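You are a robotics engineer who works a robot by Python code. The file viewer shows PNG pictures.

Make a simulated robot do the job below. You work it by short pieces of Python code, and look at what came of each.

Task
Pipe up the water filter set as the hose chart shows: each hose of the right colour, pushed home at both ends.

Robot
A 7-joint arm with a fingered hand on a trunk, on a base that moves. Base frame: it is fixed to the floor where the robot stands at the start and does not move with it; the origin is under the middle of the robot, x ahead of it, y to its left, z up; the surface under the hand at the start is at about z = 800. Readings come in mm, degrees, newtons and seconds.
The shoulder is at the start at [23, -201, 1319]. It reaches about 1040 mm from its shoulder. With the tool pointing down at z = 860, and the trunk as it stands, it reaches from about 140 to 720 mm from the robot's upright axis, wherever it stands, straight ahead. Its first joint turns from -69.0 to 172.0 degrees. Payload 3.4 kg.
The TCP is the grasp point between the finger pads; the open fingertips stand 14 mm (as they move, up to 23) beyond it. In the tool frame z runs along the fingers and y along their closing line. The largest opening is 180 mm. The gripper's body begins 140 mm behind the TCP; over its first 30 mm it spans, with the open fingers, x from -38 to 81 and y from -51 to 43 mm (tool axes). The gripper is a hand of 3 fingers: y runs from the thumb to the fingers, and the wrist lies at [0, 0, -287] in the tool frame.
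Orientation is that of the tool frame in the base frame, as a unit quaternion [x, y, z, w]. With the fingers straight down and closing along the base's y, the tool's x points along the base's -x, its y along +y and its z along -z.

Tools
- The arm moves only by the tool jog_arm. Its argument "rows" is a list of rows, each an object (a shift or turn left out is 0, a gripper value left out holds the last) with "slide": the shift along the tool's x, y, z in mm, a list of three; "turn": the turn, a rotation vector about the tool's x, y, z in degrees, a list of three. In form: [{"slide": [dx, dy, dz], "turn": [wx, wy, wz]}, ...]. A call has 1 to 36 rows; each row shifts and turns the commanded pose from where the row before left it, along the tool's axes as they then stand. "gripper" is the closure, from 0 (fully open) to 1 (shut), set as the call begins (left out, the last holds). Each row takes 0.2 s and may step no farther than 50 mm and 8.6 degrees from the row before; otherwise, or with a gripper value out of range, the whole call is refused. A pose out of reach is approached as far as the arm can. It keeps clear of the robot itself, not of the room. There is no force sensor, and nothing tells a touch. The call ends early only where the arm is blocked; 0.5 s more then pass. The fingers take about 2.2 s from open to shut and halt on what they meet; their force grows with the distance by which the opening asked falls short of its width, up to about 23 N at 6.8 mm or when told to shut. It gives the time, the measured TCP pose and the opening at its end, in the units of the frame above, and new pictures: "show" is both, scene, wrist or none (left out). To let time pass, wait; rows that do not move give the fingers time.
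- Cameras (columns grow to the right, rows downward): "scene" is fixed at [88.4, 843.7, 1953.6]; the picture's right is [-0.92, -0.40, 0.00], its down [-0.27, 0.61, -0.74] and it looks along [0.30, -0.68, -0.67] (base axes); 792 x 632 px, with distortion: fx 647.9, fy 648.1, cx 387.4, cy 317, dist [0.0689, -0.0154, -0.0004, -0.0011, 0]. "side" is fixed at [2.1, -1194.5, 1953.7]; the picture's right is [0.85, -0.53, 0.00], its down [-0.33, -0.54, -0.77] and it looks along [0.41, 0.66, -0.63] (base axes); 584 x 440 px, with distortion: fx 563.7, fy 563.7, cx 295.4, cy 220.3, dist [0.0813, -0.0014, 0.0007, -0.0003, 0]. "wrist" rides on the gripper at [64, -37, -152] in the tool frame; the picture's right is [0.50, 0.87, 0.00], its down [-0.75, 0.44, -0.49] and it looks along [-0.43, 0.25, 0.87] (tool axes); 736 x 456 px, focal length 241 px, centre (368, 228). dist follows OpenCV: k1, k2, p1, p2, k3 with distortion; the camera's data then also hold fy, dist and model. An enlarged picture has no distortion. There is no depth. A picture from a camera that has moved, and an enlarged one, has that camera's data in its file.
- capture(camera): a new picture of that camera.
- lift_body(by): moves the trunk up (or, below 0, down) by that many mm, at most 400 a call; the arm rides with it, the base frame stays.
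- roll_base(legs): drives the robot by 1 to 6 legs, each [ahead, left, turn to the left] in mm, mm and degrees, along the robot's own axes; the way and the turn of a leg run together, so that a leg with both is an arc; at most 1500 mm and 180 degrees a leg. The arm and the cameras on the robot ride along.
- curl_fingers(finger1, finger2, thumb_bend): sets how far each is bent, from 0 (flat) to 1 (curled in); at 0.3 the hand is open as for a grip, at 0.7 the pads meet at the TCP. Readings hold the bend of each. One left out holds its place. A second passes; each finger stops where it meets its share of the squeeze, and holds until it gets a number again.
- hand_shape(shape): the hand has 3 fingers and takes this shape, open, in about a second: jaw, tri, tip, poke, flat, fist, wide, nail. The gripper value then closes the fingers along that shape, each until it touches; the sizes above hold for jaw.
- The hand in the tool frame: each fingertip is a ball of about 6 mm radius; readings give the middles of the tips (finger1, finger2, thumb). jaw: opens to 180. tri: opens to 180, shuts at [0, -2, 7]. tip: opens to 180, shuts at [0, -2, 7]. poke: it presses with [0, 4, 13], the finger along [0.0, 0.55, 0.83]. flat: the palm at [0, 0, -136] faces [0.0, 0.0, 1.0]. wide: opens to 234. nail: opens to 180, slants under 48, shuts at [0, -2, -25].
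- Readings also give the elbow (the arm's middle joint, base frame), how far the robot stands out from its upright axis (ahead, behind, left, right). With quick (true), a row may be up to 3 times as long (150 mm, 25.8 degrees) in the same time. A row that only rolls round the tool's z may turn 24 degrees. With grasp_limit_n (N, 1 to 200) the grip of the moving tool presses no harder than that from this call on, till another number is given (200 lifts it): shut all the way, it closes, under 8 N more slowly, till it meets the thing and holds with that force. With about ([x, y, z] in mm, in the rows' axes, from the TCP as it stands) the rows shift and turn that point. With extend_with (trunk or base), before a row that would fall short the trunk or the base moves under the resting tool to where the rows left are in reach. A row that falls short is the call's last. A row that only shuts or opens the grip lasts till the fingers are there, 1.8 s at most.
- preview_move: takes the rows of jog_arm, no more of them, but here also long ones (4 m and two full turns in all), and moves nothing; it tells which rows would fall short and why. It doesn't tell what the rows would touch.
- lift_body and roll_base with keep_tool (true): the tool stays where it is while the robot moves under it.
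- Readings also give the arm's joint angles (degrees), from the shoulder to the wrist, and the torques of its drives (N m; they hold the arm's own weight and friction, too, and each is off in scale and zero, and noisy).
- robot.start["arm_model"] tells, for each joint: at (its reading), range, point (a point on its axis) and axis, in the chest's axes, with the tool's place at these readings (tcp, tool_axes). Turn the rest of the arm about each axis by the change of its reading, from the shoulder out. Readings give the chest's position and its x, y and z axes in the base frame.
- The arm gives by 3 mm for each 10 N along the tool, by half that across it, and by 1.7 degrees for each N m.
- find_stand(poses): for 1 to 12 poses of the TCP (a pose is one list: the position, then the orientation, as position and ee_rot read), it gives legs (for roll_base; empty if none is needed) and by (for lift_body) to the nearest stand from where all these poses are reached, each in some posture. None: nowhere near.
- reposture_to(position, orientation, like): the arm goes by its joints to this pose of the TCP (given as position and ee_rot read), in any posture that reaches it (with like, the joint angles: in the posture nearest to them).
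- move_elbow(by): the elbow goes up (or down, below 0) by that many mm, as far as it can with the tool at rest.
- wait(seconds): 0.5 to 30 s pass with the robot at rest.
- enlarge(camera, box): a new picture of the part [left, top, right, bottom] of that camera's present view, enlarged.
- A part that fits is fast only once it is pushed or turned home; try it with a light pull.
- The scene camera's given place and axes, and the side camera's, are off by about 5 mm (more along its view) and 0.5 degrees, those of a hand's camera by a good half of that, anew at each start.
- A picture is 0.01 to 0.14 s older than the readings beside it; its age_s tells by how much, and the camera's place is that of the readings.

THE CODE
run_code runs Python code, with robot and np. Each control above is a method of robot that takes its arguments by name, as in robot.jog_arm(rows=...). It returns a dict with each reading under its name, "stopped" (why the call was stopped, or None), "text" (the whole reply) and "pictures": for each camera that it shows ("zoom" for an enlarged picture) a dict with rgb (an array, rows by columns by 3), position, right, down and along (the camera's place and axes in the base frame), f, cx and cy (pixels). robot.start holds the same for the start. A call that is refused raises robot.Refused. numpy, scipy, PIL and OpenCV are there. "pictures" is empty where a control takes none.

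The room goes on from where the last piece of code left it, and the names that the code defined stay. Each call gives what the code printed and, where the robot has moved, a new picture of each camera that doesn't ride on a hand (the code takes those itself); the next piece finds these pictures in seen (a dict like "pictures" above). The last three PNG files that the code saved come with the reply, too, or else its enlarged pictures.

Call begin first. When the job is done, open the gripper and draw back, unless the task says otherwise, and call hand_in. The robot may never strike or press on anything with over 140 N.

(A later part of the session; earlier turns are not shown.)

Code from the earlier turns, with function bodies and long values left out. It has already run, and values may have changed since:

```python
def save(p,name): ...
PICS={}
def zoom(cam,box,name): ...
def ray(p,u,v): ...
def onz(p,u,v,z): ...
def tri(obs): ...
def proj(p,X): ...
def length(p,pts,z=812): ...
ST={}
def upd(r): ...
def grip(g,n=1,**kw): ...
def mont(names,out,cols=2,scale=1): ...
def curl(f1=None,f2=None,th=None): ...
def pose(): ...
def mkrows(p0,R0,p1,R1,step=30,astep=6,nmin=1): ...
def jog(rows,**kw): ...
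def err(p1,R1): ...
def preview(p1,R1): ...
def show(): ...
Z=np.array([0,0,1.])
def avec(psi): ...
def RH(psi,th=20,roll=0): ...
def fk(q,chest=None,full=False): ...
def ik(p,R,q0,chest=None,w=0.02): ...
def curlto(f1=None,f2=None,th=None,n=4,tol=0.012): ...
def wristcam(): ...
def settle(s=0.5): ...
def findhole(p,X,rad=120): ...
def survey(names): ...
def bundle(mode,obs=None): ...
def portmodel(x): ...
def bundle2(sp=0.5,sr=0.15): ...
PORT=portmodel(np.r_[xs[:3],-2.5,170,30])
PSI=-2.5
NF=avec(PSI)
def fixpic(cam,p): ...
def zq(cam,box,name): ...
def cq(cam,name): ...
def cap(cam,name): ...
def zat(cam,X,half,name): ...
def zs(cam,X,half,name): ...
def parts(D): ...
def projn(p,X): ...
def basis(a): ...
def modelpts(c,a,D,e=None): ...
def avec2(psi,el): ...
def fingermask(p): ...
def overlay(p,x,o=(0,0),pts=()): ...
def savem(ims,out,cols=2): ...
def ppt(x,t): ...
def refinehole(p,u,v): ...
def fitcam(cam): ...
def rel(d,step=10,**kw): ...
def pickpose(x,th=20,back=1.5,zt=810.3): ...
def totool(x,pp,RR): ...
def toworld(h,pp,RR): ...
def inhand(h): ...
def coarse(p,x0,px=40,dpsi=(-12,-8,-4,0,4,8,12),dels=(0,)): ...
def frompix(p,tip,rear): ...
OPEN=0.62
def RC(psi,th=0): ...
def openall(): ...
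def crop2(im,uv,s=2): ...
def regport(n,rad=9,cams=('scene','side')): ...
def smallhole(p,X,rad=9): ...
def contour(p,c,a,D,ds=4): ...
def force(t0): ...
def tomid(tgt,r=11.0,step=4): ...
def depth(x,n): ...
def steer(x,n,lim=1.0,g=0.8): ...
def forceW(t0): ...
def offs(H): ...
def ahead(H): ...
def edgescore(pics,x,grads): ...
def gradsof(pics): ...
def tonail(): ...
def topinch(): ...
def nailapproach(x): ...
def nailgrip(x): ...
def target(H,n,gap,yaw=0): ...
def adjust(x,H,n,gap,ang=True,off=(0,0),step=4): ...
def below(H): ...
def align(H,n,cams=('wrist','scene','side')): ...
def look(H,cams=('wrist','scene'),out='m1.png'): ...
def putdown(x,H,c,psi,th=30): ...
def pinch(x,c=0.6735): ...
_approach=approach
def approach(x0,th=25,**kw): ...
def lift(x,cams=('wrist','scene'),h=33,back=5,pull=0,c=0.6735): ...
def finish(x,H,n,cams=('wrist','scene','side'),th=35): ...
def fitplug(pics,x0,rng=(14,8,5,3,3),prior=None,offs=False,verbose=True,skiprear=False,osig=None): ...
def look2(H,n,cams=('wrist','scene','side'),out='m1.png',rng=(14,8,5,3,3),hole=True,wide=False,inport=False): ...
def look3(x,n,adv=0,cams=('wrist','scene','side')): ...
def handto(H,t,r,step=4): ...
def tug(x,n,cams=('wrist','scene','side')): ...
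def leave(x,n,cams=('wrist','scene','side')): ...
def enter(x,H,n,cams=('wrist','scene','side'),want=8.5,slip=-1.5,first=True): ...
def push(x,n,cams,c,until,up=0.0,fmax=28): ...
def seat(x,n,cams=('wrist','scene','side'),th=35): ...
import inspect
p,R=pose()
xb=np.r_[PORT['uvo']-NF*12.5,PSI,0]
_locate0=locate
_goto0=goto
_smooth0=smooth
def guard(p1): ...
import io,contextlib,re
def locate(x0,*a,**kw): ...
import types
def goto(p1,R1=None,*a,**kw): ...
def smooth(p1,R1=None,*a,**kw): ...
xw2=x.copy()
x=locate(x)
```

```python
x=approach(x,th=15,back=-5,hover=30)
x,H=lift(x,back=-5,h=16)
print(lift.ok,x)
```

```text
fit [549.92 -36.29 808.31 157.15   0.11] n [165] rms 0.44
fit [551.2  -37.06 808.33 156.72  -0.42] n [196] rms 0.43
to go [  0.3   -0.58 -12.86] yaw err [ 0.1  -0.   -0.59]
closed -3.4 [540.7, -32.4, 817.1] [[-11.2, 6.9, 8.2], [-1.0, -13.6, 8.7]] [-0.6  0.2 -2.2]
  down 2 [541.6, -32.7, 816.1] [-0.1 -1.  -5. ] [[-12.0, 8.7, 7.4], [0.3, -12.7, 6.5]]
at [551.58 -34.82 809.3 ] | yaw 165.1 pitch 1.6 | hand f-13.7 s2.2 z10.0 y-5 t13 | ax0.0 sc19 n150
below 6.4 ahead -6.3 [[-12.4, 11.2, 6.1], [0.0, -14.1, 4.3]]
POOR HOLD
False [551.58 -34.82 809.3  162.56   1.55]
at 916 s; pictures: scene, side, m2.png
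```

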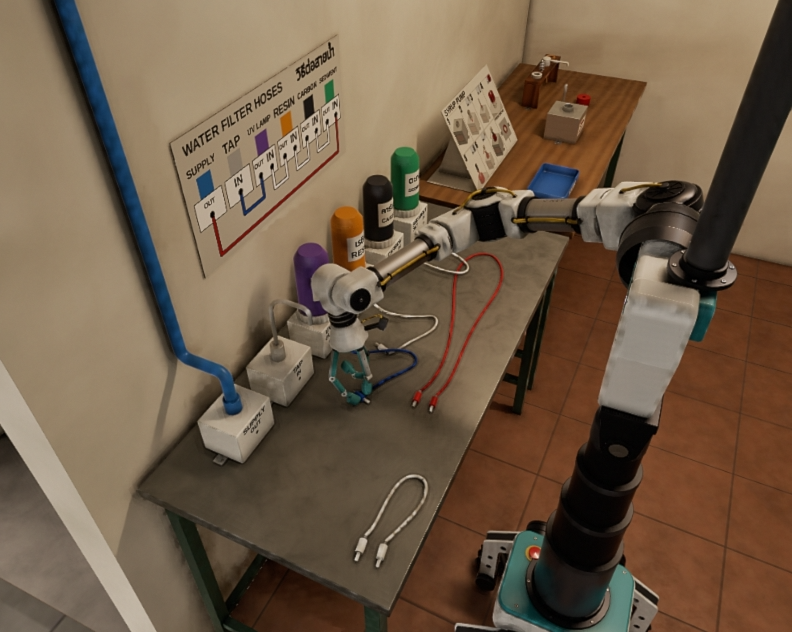

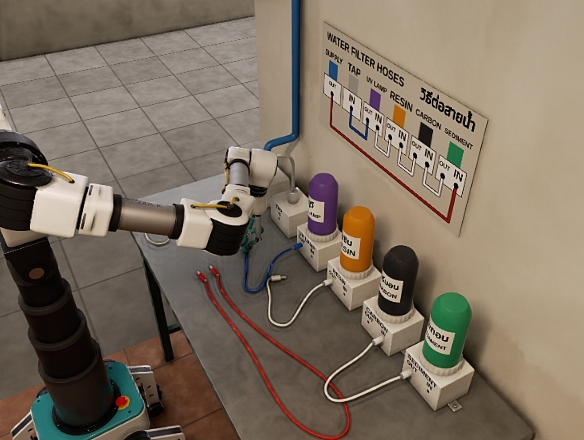

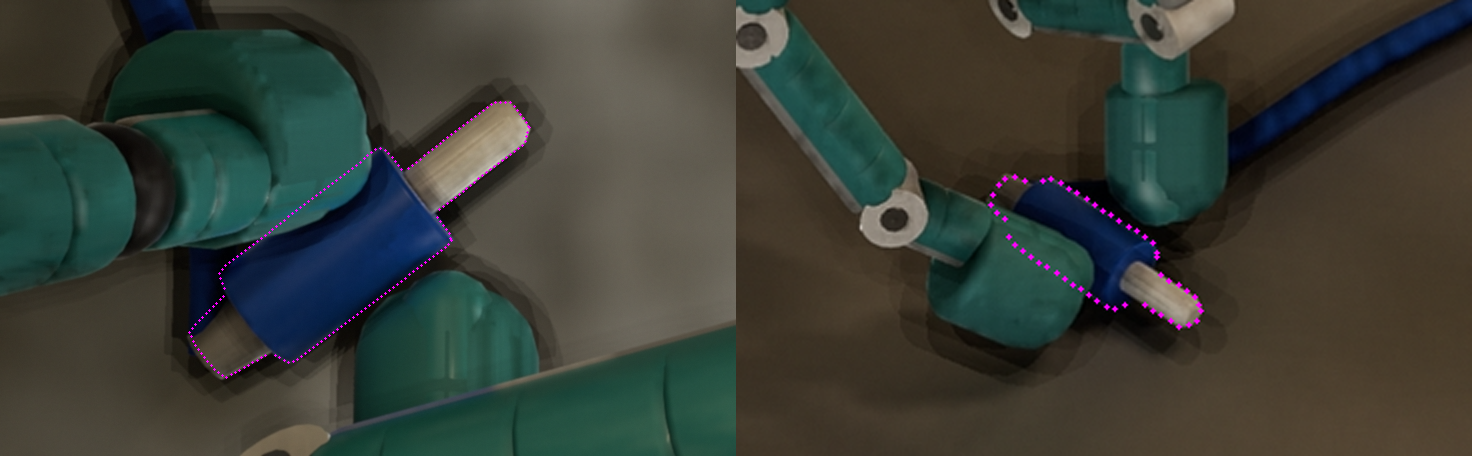

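```python
def arc(c,dpsi,z=None,n=None,shift=(0,0)):
    p,R=pose(); n=n or int(abs(dpsi)/15)+1
    for i in range(1,n+1):
        a=np.radians(dpsi*i/n); Rz=np.array([[np.cos(a),-np.sin(a),0],[np.sin(a),np.cos(a),0],[0,0,1]])
        q=np.r_[c,0]+Rz@(p-np.r_[c,0])+np.r_[shift,0]*i/n
        if z: q[2]=z
        goto(q,Rz@R,step=8,astep=4,fix=0)
p,R=pose()
goto(np.r_[p[:2],817],R,step=4,fix=0)
arc(np.array([571.6,-41.3]),-60,z=817)
settle()
print(pose()[0],ST['fingertips'])
q=zs('scene',[570,-30,808],50,'p2')
q=zs('wrist',[567,-20,808],60,'w1')
```

```text
[563.5  -8.9 816.9] [[-37.1, -22.2, -69.9], [-2.8, 8.9, 6.2], [0.2, -16.2, 6.7]]
at 925 s; pictures: scene, side, p2.png, w1.png
```

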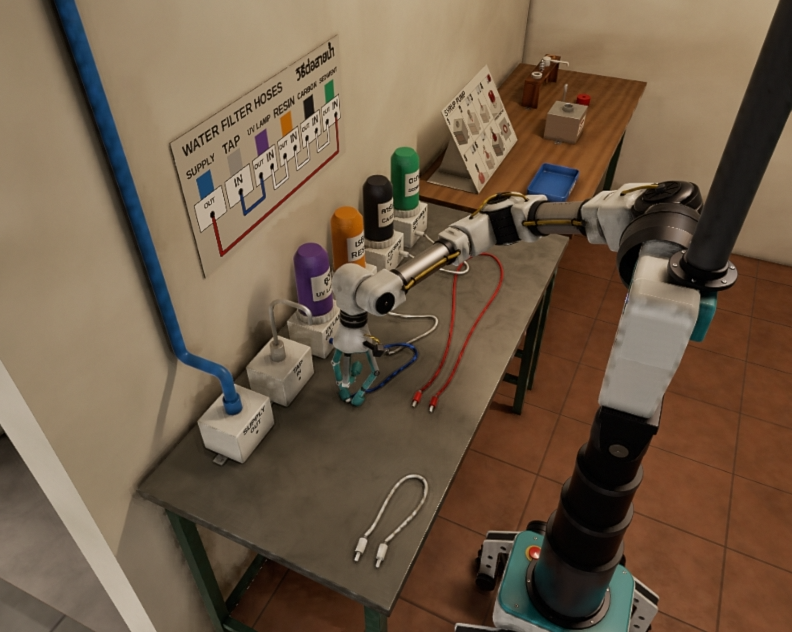

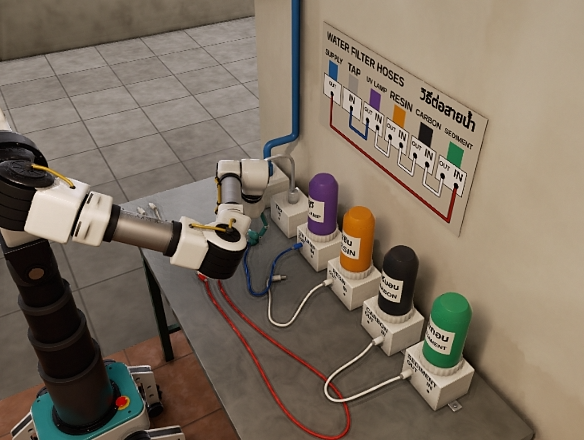

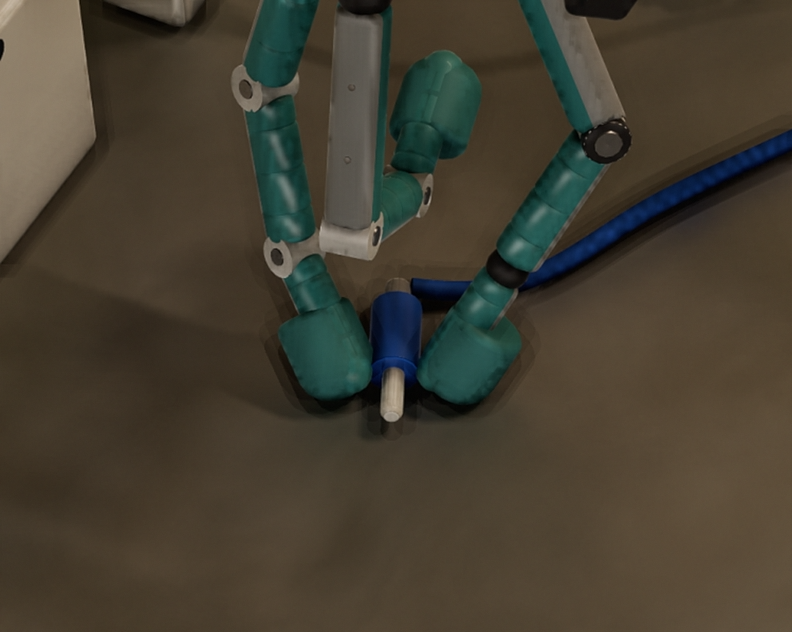

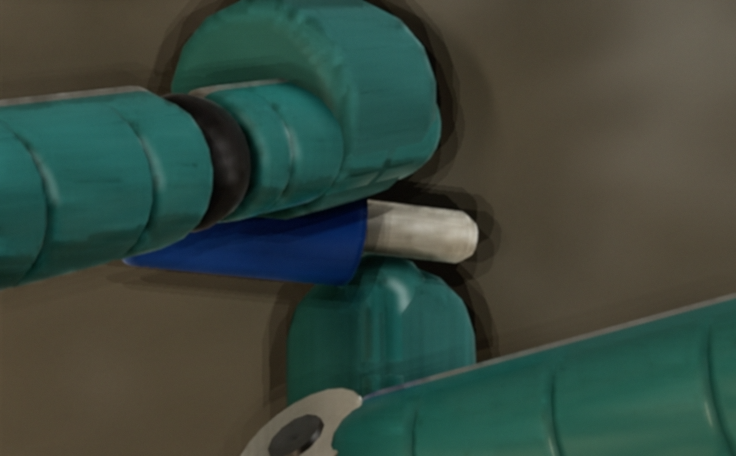

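```python
arc(np.array([569,-38.]),-78,z=817,shift=(0,-4))
curl(1.0,OPEN,OPEN)
rel(Z*32,step=8)
settle()
print(pose()[0],ST['fingertips'])
q=zs('scene',[570,-60,808],70,'p2')
q=zs('wrist',[585,-35,808],60,'w1')
```

```text
[596.4 -32.2 848.7] [[-37.1, -22.2, -69.9], [-21.4, 12.0, 6.9], [0.2, -25.7, 7.2]]
at 938 s; pictures: scene, side, p2.png, w1.png
```

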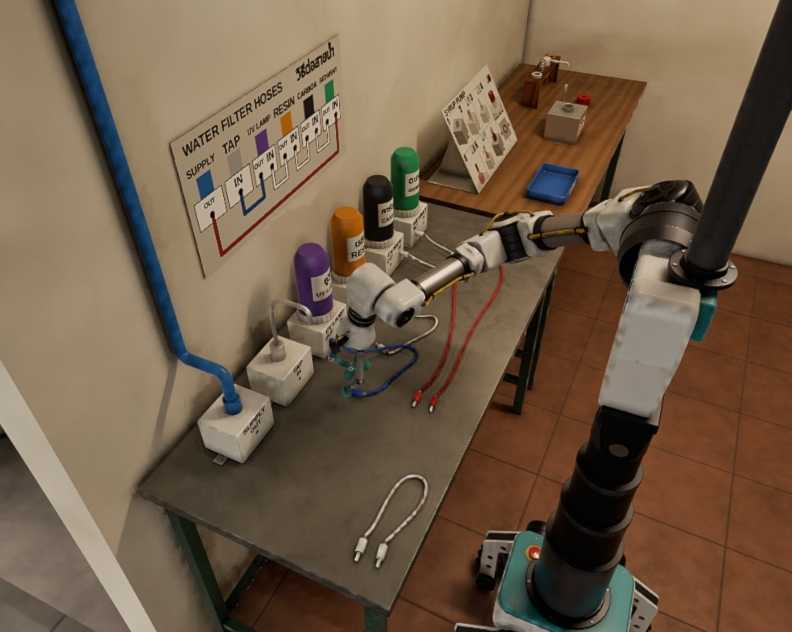

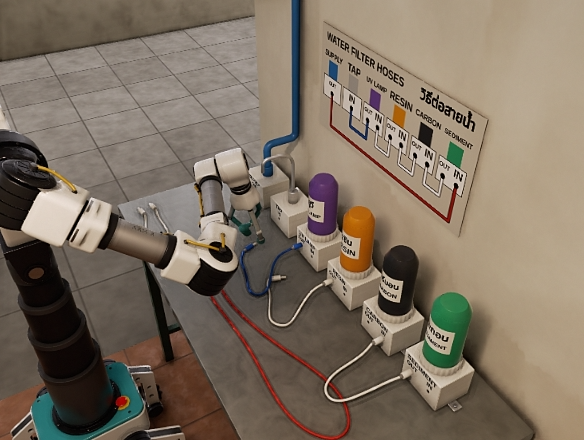

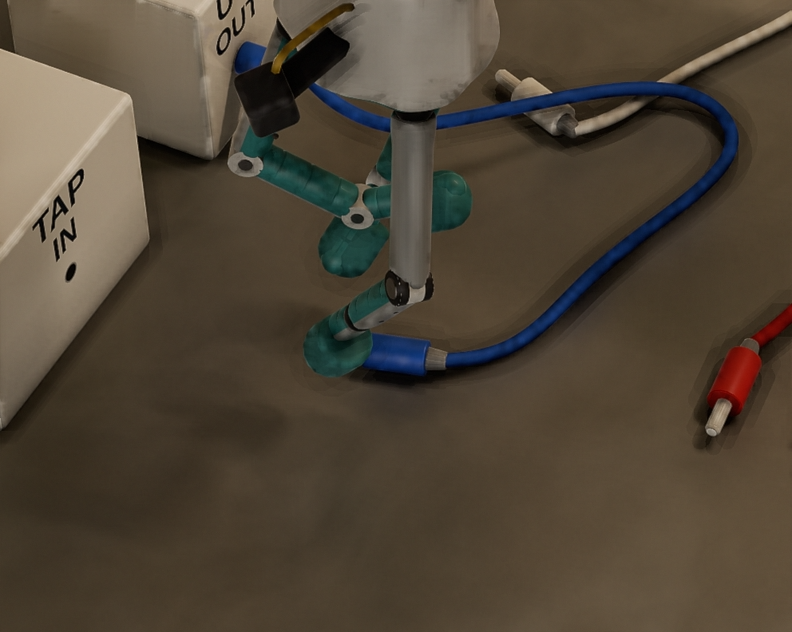

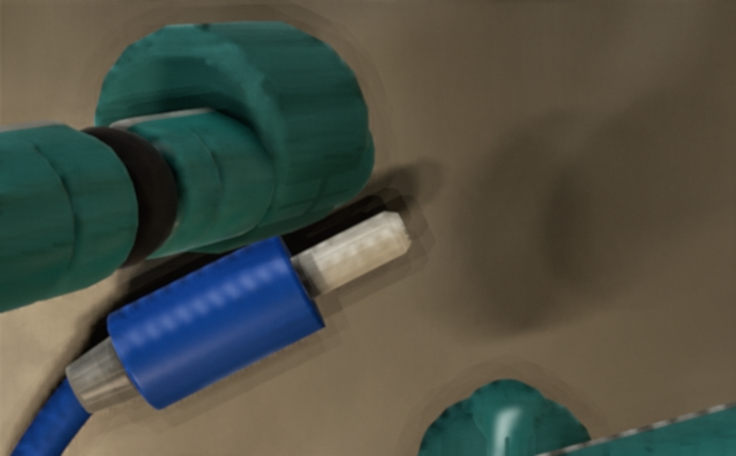

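```python
x=frompix(PICS['w1'],(405,230),(78,392)); print(x)
x=locate(x)
THMIN=29
x=approach(x,th=31,back=5,hover=32)
x,H=lift(x,back=5)
print(lift.ok,ST['joint angles'])
if lift.ok:
    x,H=align(H,'tap')
```

```text
[560.22 -42.15 808.3   11.86  -2.  ]
fit [560.57 -41.83 807.86  12.19  -1.21] n [181] rms 0.98
fit [560.57 -42.36 808.3   12.19  -1.17] n [160] rms 0.45
fit [560.69 -40.86 808.29  12.46  -0.85] n [189] rms 0.44
to go [  0.04  -0.15 -14.02] yaw err [ 0.06  0.   -0.11]
closed -2.8 [558.9, -44.2, 819.3] [[-11.0, 7.4, 7.3], [-0.7, -14.4, 7.8]] [-0.1 -0.5  0.1]
  down 2 [559.7, -41.7, 817.6] [ 1.6 -0.7 -4.5] [[-9.9, 7.3, 6.8], [-0.7, -14.4, 7.8]]
at [561.75 -42.89 812.05] | yaw 6.5 pitch -0.6 | hand f-4.3 s0.5 z11.5 y10 t31 | ax0.0 sc17 n141
below 0.7 ahead 5.1 [[-15.3, 6.0, 8.0], [0.0, -13.3, 8.6]]
at [562.36 -41.9  836.67] | yaw 12.5 pitch 10.6 | hand f-3.9 s0.3 z12.8 y2 t20 | ax0.0 sc18 n144
below 5.0 ahead 3.9 [[-9.7, 7.6, 6.5], [-0.3, -13.3, 6.9]]
POOR HOLD
False [42.7, 35.0, -77.8, 116.7, 19.8, -78.7, 126.7]
at 950 s; pictures: scene, side, m2.png
```

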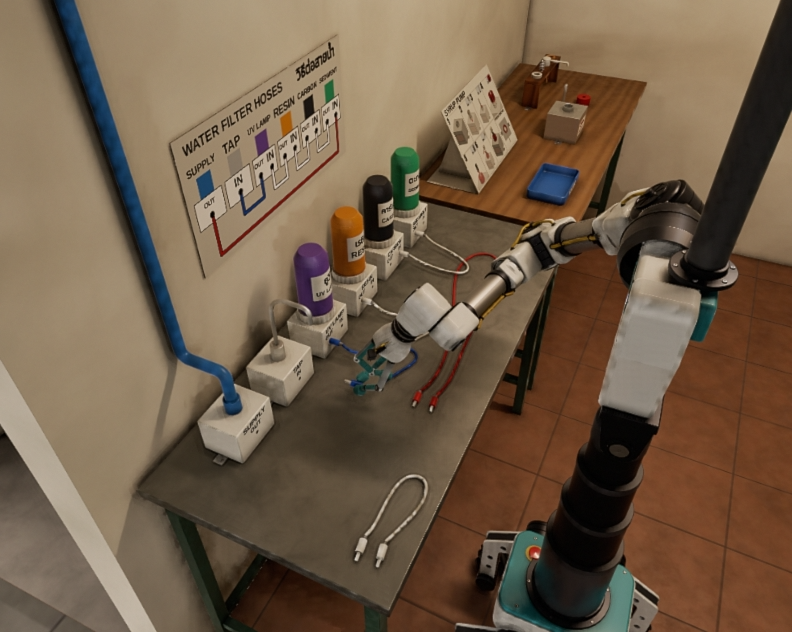

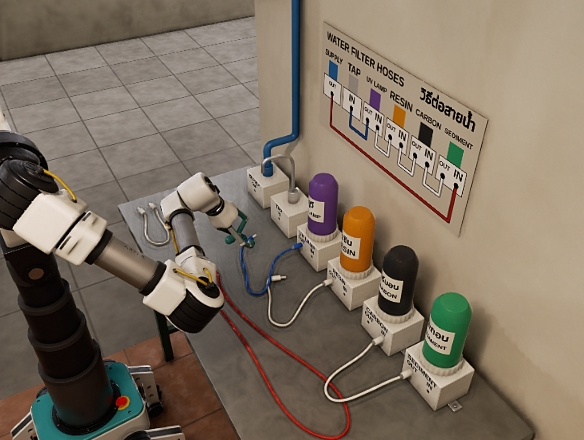

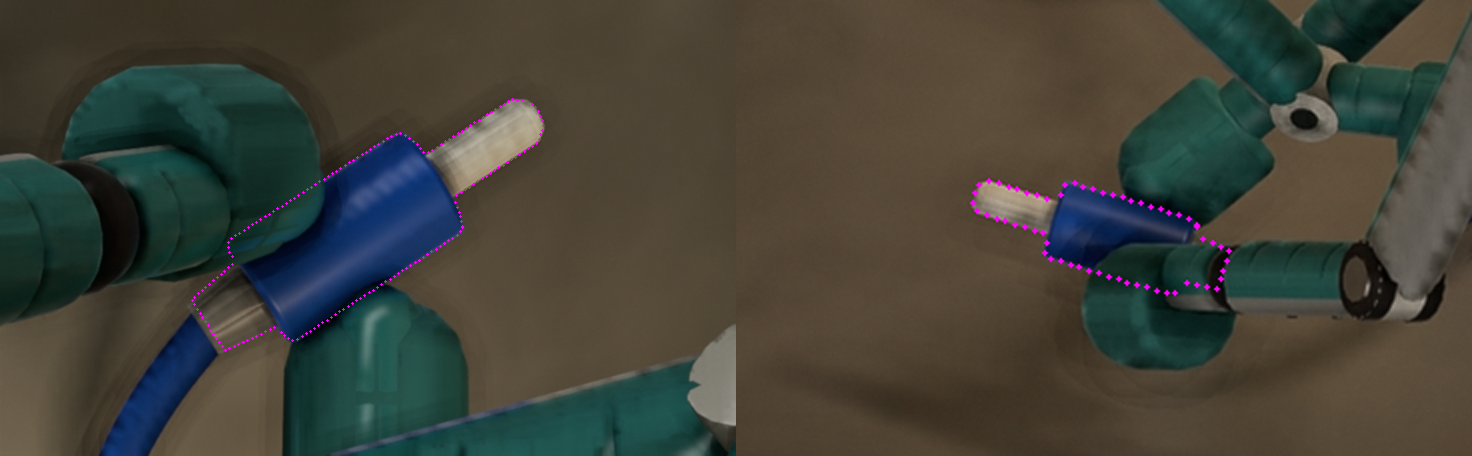

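```python
def setdown(z=819.5,up=22):
    p,R=pose()
    goto(np.r_[p[:2],z],R,step=6,fix=0)
    curl(1.0,OPEN,OPEN)
    rel(Z*up,step=8); settle()
setdown(821)
x=np.r_[x[:2],808.3,x[3],-1]
q=zs('wrist',x[:3],60,'w1')
x=locate(x)
x=approach(x,th=31,back=6,hover=30)
x,H=lift(x,back=6,c=0.675)
print(lift.ok)
```

```text
fit [561.25 -40.3  808.31  11.84  -0.75] n [155] rms 0.48
fit [560.88 -39.68 808.31  11.66  -1.03] n [156] rms 0.52
fit [561.57 -38.36 808.23  11.72  -1.36] n [189] rms 0.63
to go [  0.12  -0.43 -12.5 ] yaw err [-0.05 -0.12  0.12]
closed -3.0 [557.4, -39.6, 820.0] [[-11.5, 7.0, 7.4], [-0.1, -13.7, 7.6]] [-0.9  0.2  1.4]
  down 2 [559.5, -39.5, 818.9] [-0.7  0.3 -0.8] [[-11.5, 7.0, 7.4], [-0.1, -13.7, 7.6]]
at [561.06 -37.7  813.12] | yaw 18.3 pitch 1.2 | hand f-2.5 s-0.9 z11.1 y-5 t30 | ax0.0 sc22 n148
below 1.0 ahead 5.4 [[-11.5, 7.0, 7.4], [-0.1, -13.7, 7.6]]
at [562.29 -38.33 837.91] | yaw 18.3 pitch 3.8 | hand f-2.6 s-0.5 z11.9 y-5 t27 | ax0.0 sc19 n152
below 2.0 ahead 5.6 [[-11.5, 7.0, 7.4], [-0.1, -13.7, 7.6]]
True
at 965 s; pictures: scene, side, w1.png, m2.png
```

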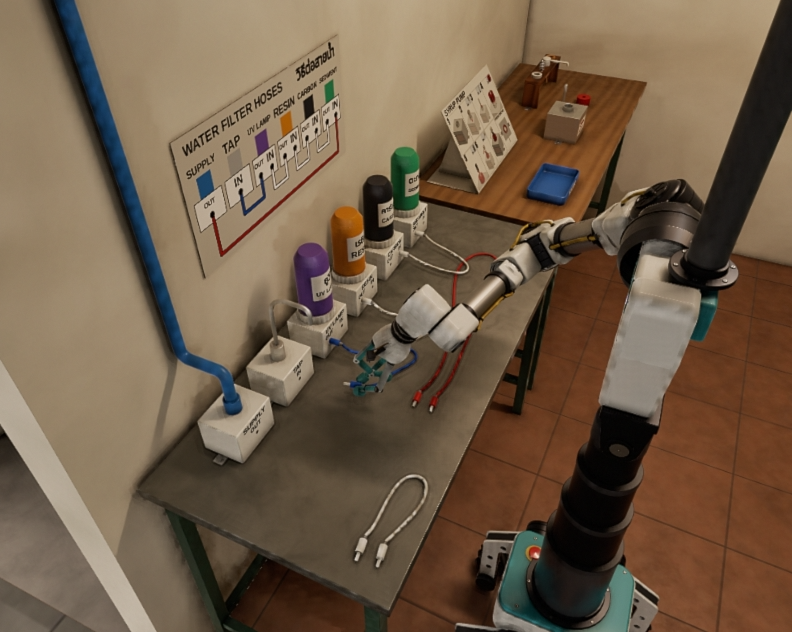

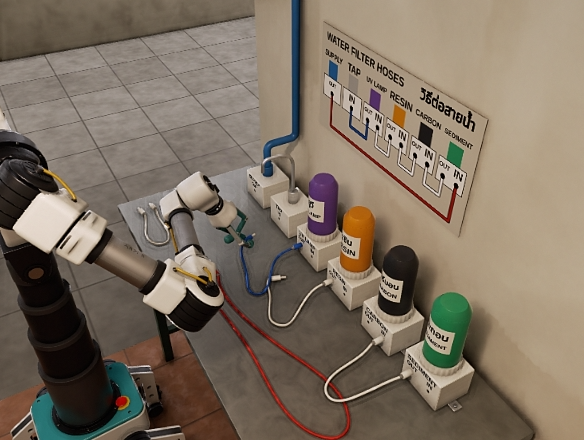

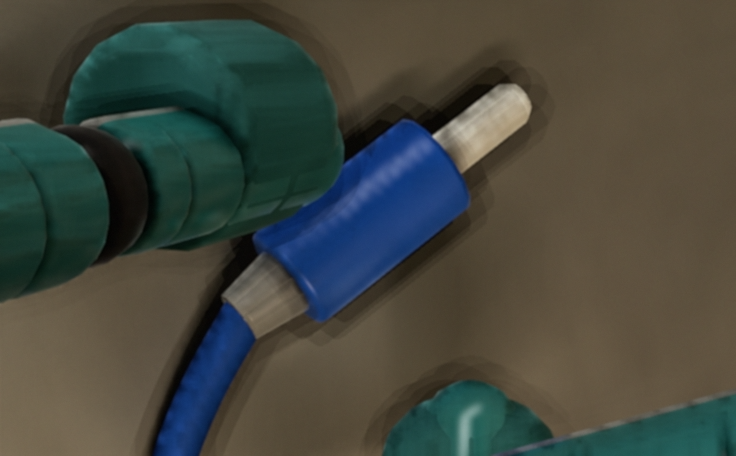

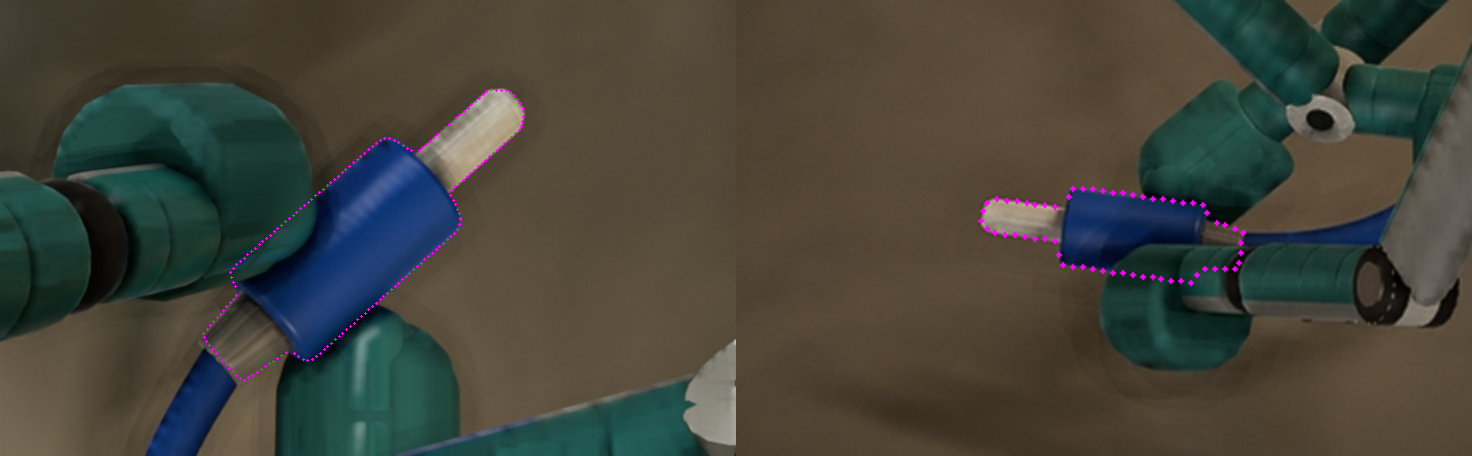

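```python
THMIN=27
x,H=align(H,'tap')
print(ST['joint angles'])
```

```text
in -17.3 right 1.3 up 0.8 | yaw -0.8 pitch 1.4 | hand f-2.5 s-0.8 z10.8 y-4 t26 | ax0.0 sc21 n153 hole
in -6.3 right 0.1 up 0.2 | yaw -0.7 pitch 1.3 | hand f-2.6 s-0.7 z10.9 y-3 t26 | ax-0.5 sc20 n151 hole
below 1.3 ahead 5.2
[49.0, 17.1, -73.4, 93.1, 24.4, -86.3, 134.7]
at 970 s; pictures: scene, side, m1.png
```

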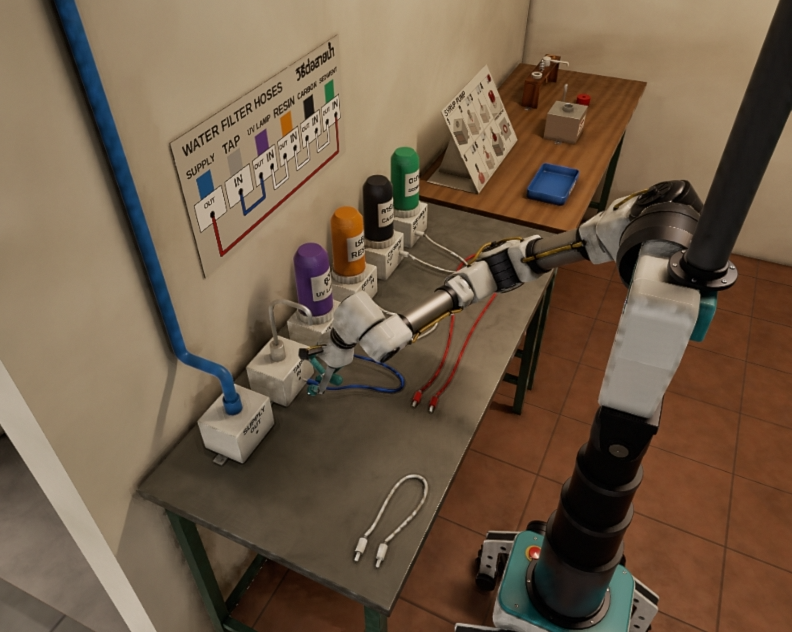

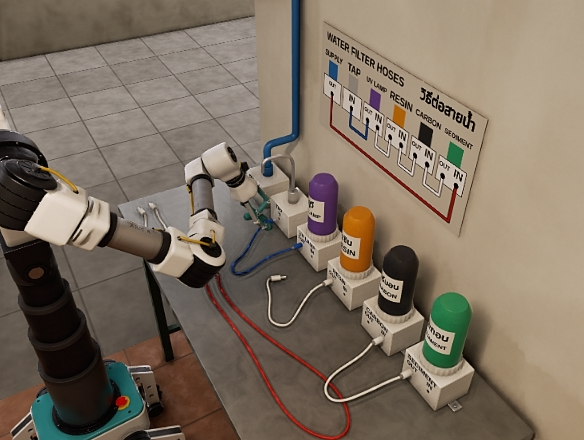

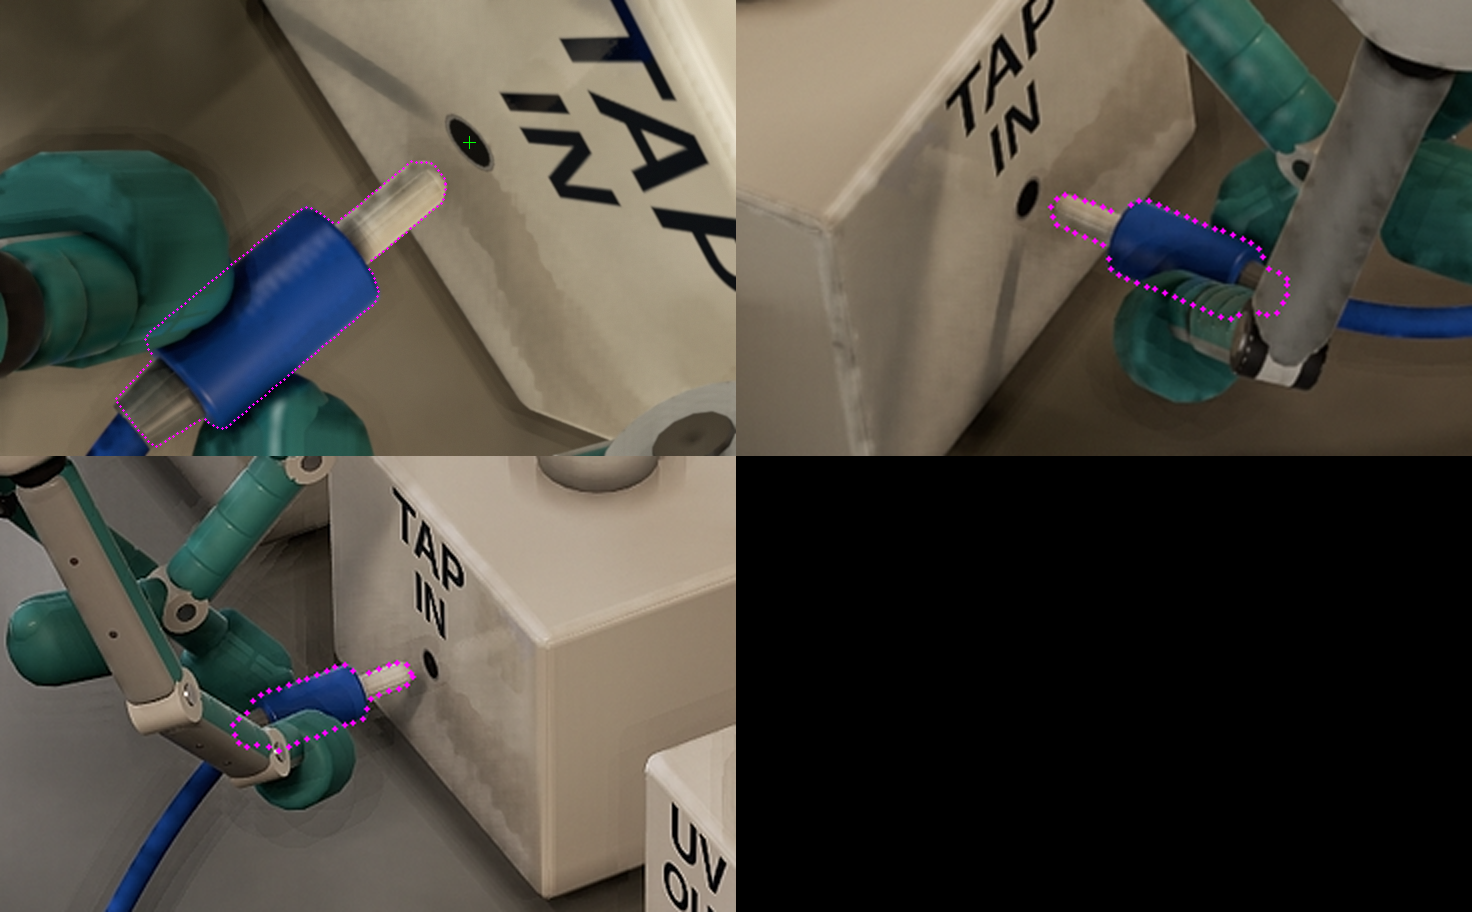

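```python
r=finish(x,H,'tap'); print(r)
```

```text
in 3.6 right 0.2 up 0.9 | yaw 0.3 pitch 3.5 | hand f-2.7 s-0.4 z11.9 y-4 t24 | ax-0.5 sc17 n124
  F [ 1.7 -0.6 -0.8] below 2.4 ahead 5.5
in 4.2 right 0.0 up 0.1 | yaw -1.4 pitch 2.4 | hand f-3.1 s-0.6 z11.2 y-2 t25 | ax0.0 sc17 n120
  F [ 2.6 -0.5 -0.8] below 1.8 ahead 4.8
in 5.6 right 0.0 up 0.1 | yaw -2.4 pitch 1.8 | hand f-4.5 s-0.9 z11.1 y-1 t25 | ax0.0 sc18 n111
  F [ 4.7  0.1 -0.7] below 2.3 ahead 4.6
in 6.0 right -0.0 up 0.1 | yaw -1.7 pitch 1.8 | hand f-6.5 s-1.1 z10.9 y-2 t25 | ax0.0 sc19 n110
  F [ 5.7  0.4 -1.1] below 2.5 ahead 2.7
in 6.2 right 0.0 up 0.1 | yaw -0.9 pitch 1.7 | hand f-8.4 s-1.1 z10.6 y-3 t25 | ax0.0 sc20 n107
  F [ 5.5 -0.  -1. ] below 3.1 ahead 0.6
in 6.1 right -0.0 up 0.2 | yaw -0.4 pitch 3.7 | hand f-13.1 s-1.6 z11.0 y-3 t23 | ax0.0 sc17 n64
  F [ 2.9  0.5 -1.2] below 6.7 ahead -4.4
-- seat
in 6.1 right 0.0 up 0.1 | yaw -0.5 pitch 4.5 | hand f-13.6 s-2.0 z10.7 y-3 t23 | ax0.0 sc21 n156
in 6.3 right 0.4 up -0.8 | yaw -0.8 pitch 3.0 | hand f13.2 s1.0 z17.5 y1 t32 | ax0.0 sc25 n150
in 6.4 right 0.4 up -0.9 | yaw -0.8 pitch 2.7 | hand f12.2 s0.0 z17.7 y1 t32 | ax0.0 sc21 n148
   below -1.0 ahead 20.3 [[-10.3, 6.3, 7.1], [0.1, -11.0, 8.5]]
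in 6.1 right 0.2 up -0.5 | yaw -0.7 pitch 2.6 | hand f9.6 s0.1 z16.5 y1 t32 | ax0.0 sc17 n134
  F [ 0.6 -0.2  0.4] below 0.3 ahead 17.8 [[-10.3, 6.3, 7.1], [0.6, -10.8, 6.5]]
in 6.3 right 0.4 up -0.7 | yaw -1.9 pitch 3.4 | hand f8.4 s0.0 z16.2 y2 t31 | ax0.0 sc17 n130
  F [ 3.5 -0.4  0.7] below -0.5 ahead 17.2 [[-9.3, 3.3, 7.6], [-0.7, -12.1, 8.0]]
in 6.3 right 0.3 up -0.5 | yaw -1.9 pitch 2.9 | hand f7.9 s-0.1 z16.0 y3 t31 | ax0.0 sc17 n128
  F [5.8 0.1 1.1] below -0.5 ahead 16.6 [[-9.3, 3.3, 7.6], [-0.7, -12.1, 8.0]]
in 9.8 right 0.2 up -0.6 | yaw -0.3 pitch -0.5 | hand f8.6 s0.5 z15.1 y1 t35 | ax0.0 sc15 n114
  F [4.8 0.6 0.3] below -0.5 ahead 14.6 [[-9.4, 9.7, 7.7], [0.7, -9.5, 6.6]]
in 10.0 right 0.1 up -0.6 | yaw 0.4 pitch -0.2 | hand f9.6 s-0.4 z15.4 y-0 t35 | ax0.0 sc23 n134
in 10.0 right 0.1 up -0.6 | yaw 0.4 pitch -0.1 | hand f9.6 s-0.4 z15.5 y-0 t35 | ax0.0 sc24 n134
in 10.6 right 0.4 up -0.9 | yaw 1.2 pitch 1.2 | hand f11.1 s0.3 z20.6 y-1 t33 | ax0.0 sc15 n122
   below 2.5 ahead 19.8 [[-7.1, 5.1, 8.0], [0.1, -9.1, 7.2]]
in 11.6 right 1.0 up -1.4 | yaw 0.3 pitch 3.1 | hand f10.4 s0.9 z21.7 y0 t31 | ax0.0 sc14 n119
  F [ 2.7 -0.2  0.9] below 3.6 ahead 20.0 [[-7.9, 4.0, 8.0], [0.2, -9.8, 8.4]]
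in 11.4 right 0.4 up -0.2 | yaw -0.0 pitch 4.8 | hand f9.5 s0.9 z21.4 y0 t30 | ax0.0 sc13 n117
  F [ 5.8 -0.8  0.2] below 3.6 ahead 20.0 [[-9.8, 2.3, 8.5], [0.2, -9.8, 8.4]]
in 11.6 right -0.0 up -0.3 | yaw 0.4 pitch 2.4 | hand f8.4 s1.7 z19.1 y-0 t32 | ax0.0 sc14 n106
  F [ 6.4 -0.6  0.7] below 2.4 ahead 16.7 [[-8.8, 5.5, 7.8], [-0.2, -7.8, 8.6]]
in 11.9 right 0.1 up -0.3 | yaw -0.9 pitch 2.2 | hand f6.4 s0.8 z18.5 y1 t32 | ax0.0 sc13 n106
  F [ 7.  -2.4 -0.4] below 2.9 ahead 16.7 [[-10.6, 3.6, 7.3], [0.6, -10.8, 7.0]]
in 12.0 right 0.1 up -0.4 | yaw -0.8 pitch 2.5 | hand f6.3 s1.0 z17.0 y1 t32 | ax0.0 sc15 n103
  F [11.1 -2.4 -0.7] below 2.6 ahead 15.9 [[-10.3, 4.2, 7.1], [0.5, -10.6, 5.7]]
in 13.5 right 0.7 up -1.2 | yaw 2.0 pitch 5.2 | hand f5.0 s3.4 z20.0 y-2 t29 | ax0.0 sc18 n102
  F [13.7 -0.6 -1.5] below 4.9 ahead 15.0 [[-12.2, 6.3, 8.3], [0.9, -10.1, 8.7]]
in 12.5 right 0.1 up -0.7 | yaw 0.5 pitch -0.5 | hand f7.3 s1.4 z17.2 y-0 t35 | ax0.0 sc23 n128
in 12.4 right 0.1 up -0.8 | yaw 0.5 pitch -0.6 | hand f7.3 s1.4 z17.3 y-0 t35 | ax0.0 sc22 n128
in 16.8 right -0.3 up -0.0 | yaw 1.7 pitch 1.3 | hand f13.9 s0.4 z21.5 y-2 t33 | ax3.5 sc13 n114
   below 2.2 ahead 23.7 [[-8.0, 5.8, 7.1], [-0.5, -9.9, 6.3]]
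in 13.2 right 0.2 up -1.0 | yaw 0.4 pitch -1.5 | hand f10.9 s0.5 z19.4 y-0 t36 | ax-0.5 sc12 n114
  F [ 3.5 -0.5 -0.6] below 1.1 ahead 20.1 [[-8.0, 5.8, 7.1], [-0.5, -9.9, 6.3]]
in 12.7 right 0.2 up -0.7 | yaw 0.3 pitch -0.8 | hand f10.0 s0.3 z18.9 y-0 t35 | ax0.0 sc13 n113
  F [ 8.  -1.2 -1.9] below 1.3 ahead 19.4 [[-8.5, 5.1, 7.1], [-0.5, -9.9, 6.3]]
in 12.6 right 0.2 up -0.8 | yaw -0.5 pitch -0.9 | hand f8.9 s0.1 z18.4 y1 t35 | ax0.0 sc12 n108
  F [ 9.2 -0.9 -1.6] below 1.7 ahead 18.2 [[-8.7, 4.6, 6.3], [0.0, -9.6, 6.8]]
in 12.8 right 0.1 up -0.6 | yaw -0.9 pitch 0.5 | hand f6.8 s0.6 z18.2 y2 t34 | ax0.0 sc14 n102
  F [10.6 -1.2 -1.3] below 1.4 ahead 15.5 [[-10.1, 5.6, 8.8], [0.2, -9.8, 8.1]]
in 16.9 right -0.2 up -0.4 | yaw 1.8 pitch 0.2 | hand f9.1 s1.5 z18.2 y-2 t34 | ax0.0 sc15 n102
  F [12.4 -1.  -1. ] below 1.2 ahead 16.5 [[-9.5, 7.8, 9.1], [0.1, -7.2, 6.9]]
  last F [15.8 -1.3 -1.6]
in 16.7 right -0.1 up -0.3 | yaw 1.2 pitch -0.3 | hand f10.2 s0.6 z20.1 y-1 t35 | ax1.0 sc22 n128
-- leave
in 16.7 right -0.1 up -0.3 | yaw 1.2 pitch -0.5 | hand f10.2 s0.6 z20.1 y-1 t35 | ax1.0 sc22 n128
in 16.8 right -0.5 up 0.5 | yaw 1.8 pitch 2.2 | hand f-2.0 s0.3 z11.3 y-2 t32 | ax0.0 sc18 n88
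  pull [-6.2  1.   1.4]
in 16.8 right -0.2 up -0.1 | yaw 1.4 pitch 0.3 | hand f9.3 s0.4 z84.0 y-2 t34 | ax0.0 sc23 n130
DONE
(array([676.8 ,  -4.42, 839.72,  -1.06,   0.34]), (array([-10.55,  -7.98,  11.02]), array([0.82, 0.41, 0.4 ])), True)
at 1013 s; pictures: scene, side, m2.png, m1.png
```

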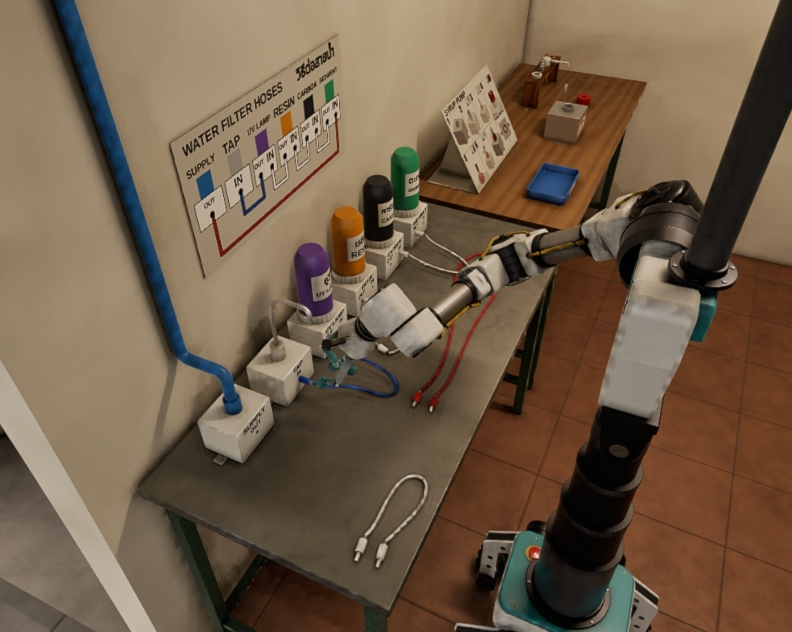

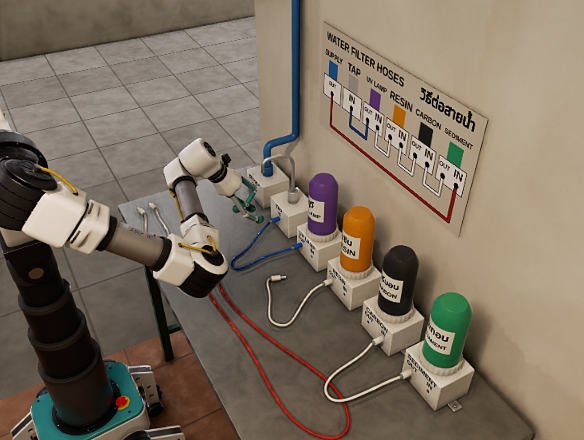

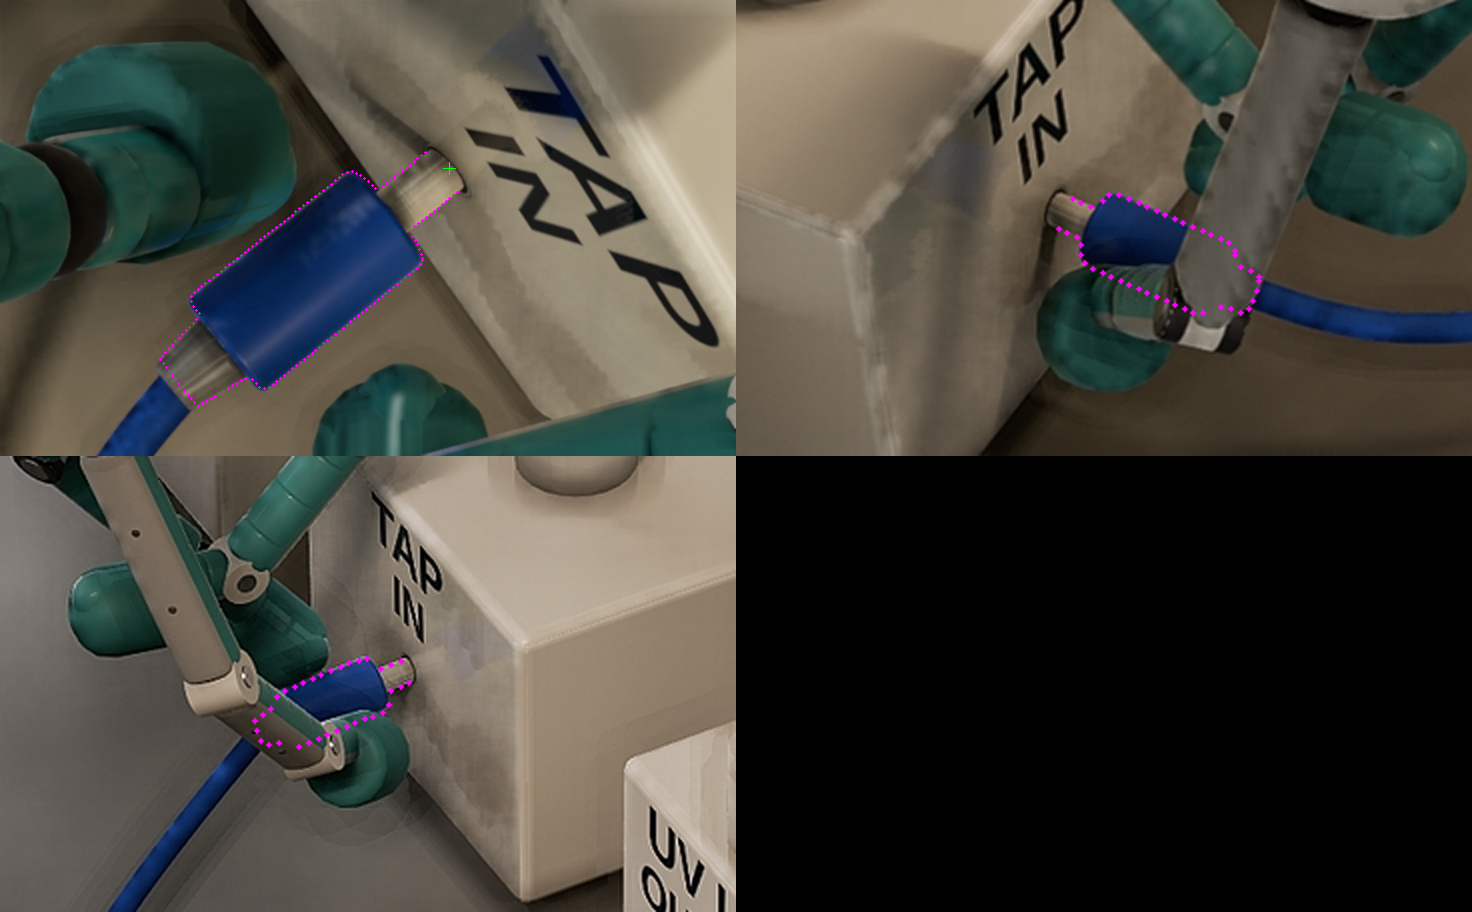

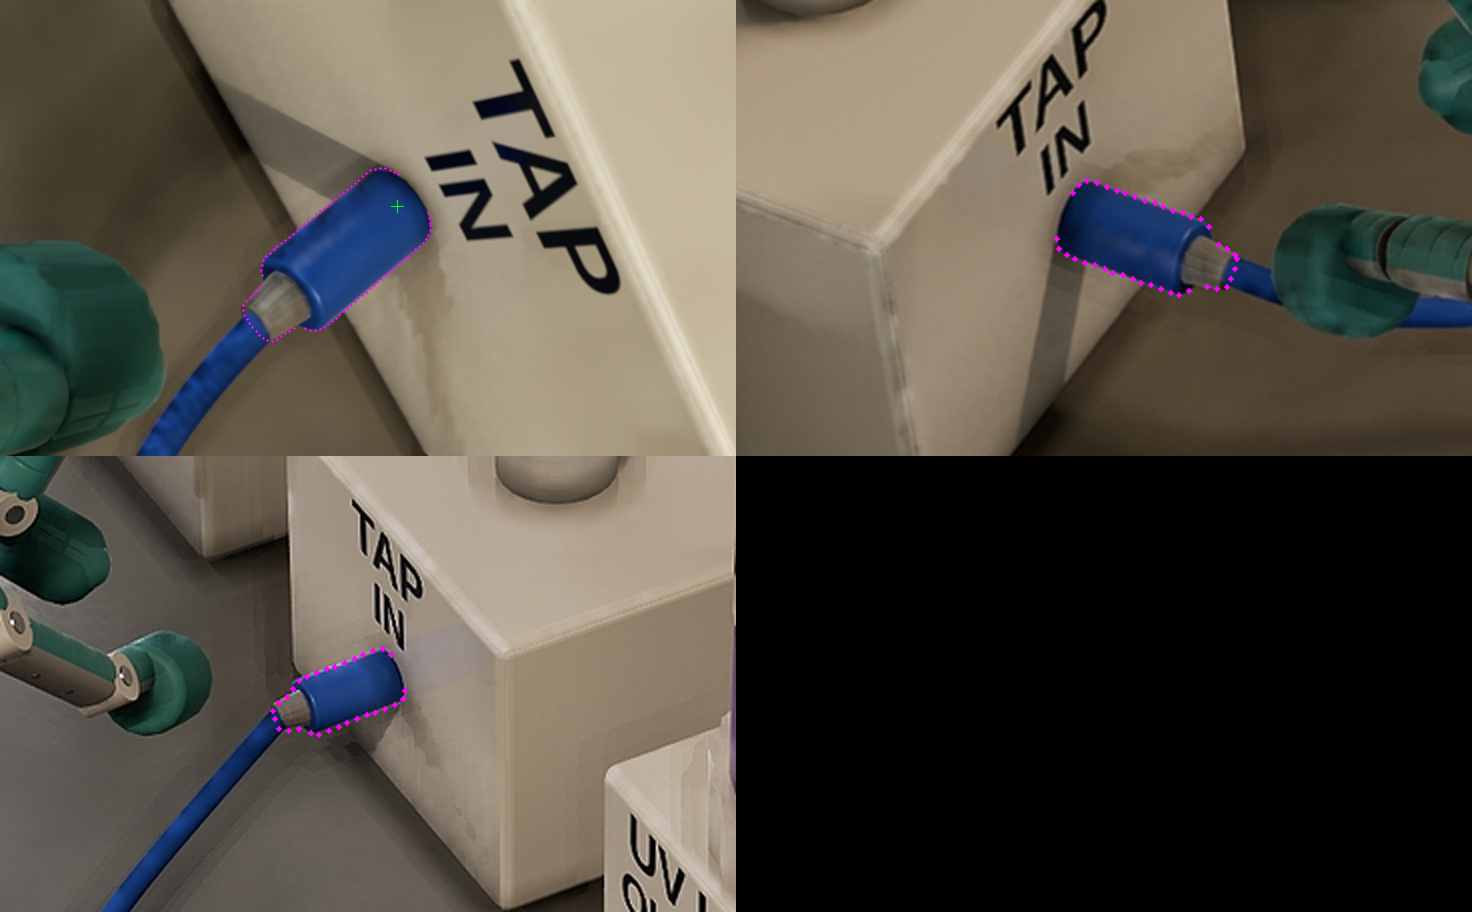

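```python
THMIN=25
x=xw2.copy()
goto(np.array([570,-150,905.]),RH(-10,30))
goto(np.array([x[0]-5,x[1],870.]),RH(x[3],28))
settle()
q=zs('wrist',x[:3],70,'w1')
x=locate(x)
q=zs('scene',[570,-200,808],70,'p2')
```

```text
fit [ 564.17 -196.14  808.31  -23.38   -1.19] n [138] rms 0.45
at 1018 s; pictures: scene, side, w1.png, p2.png
```

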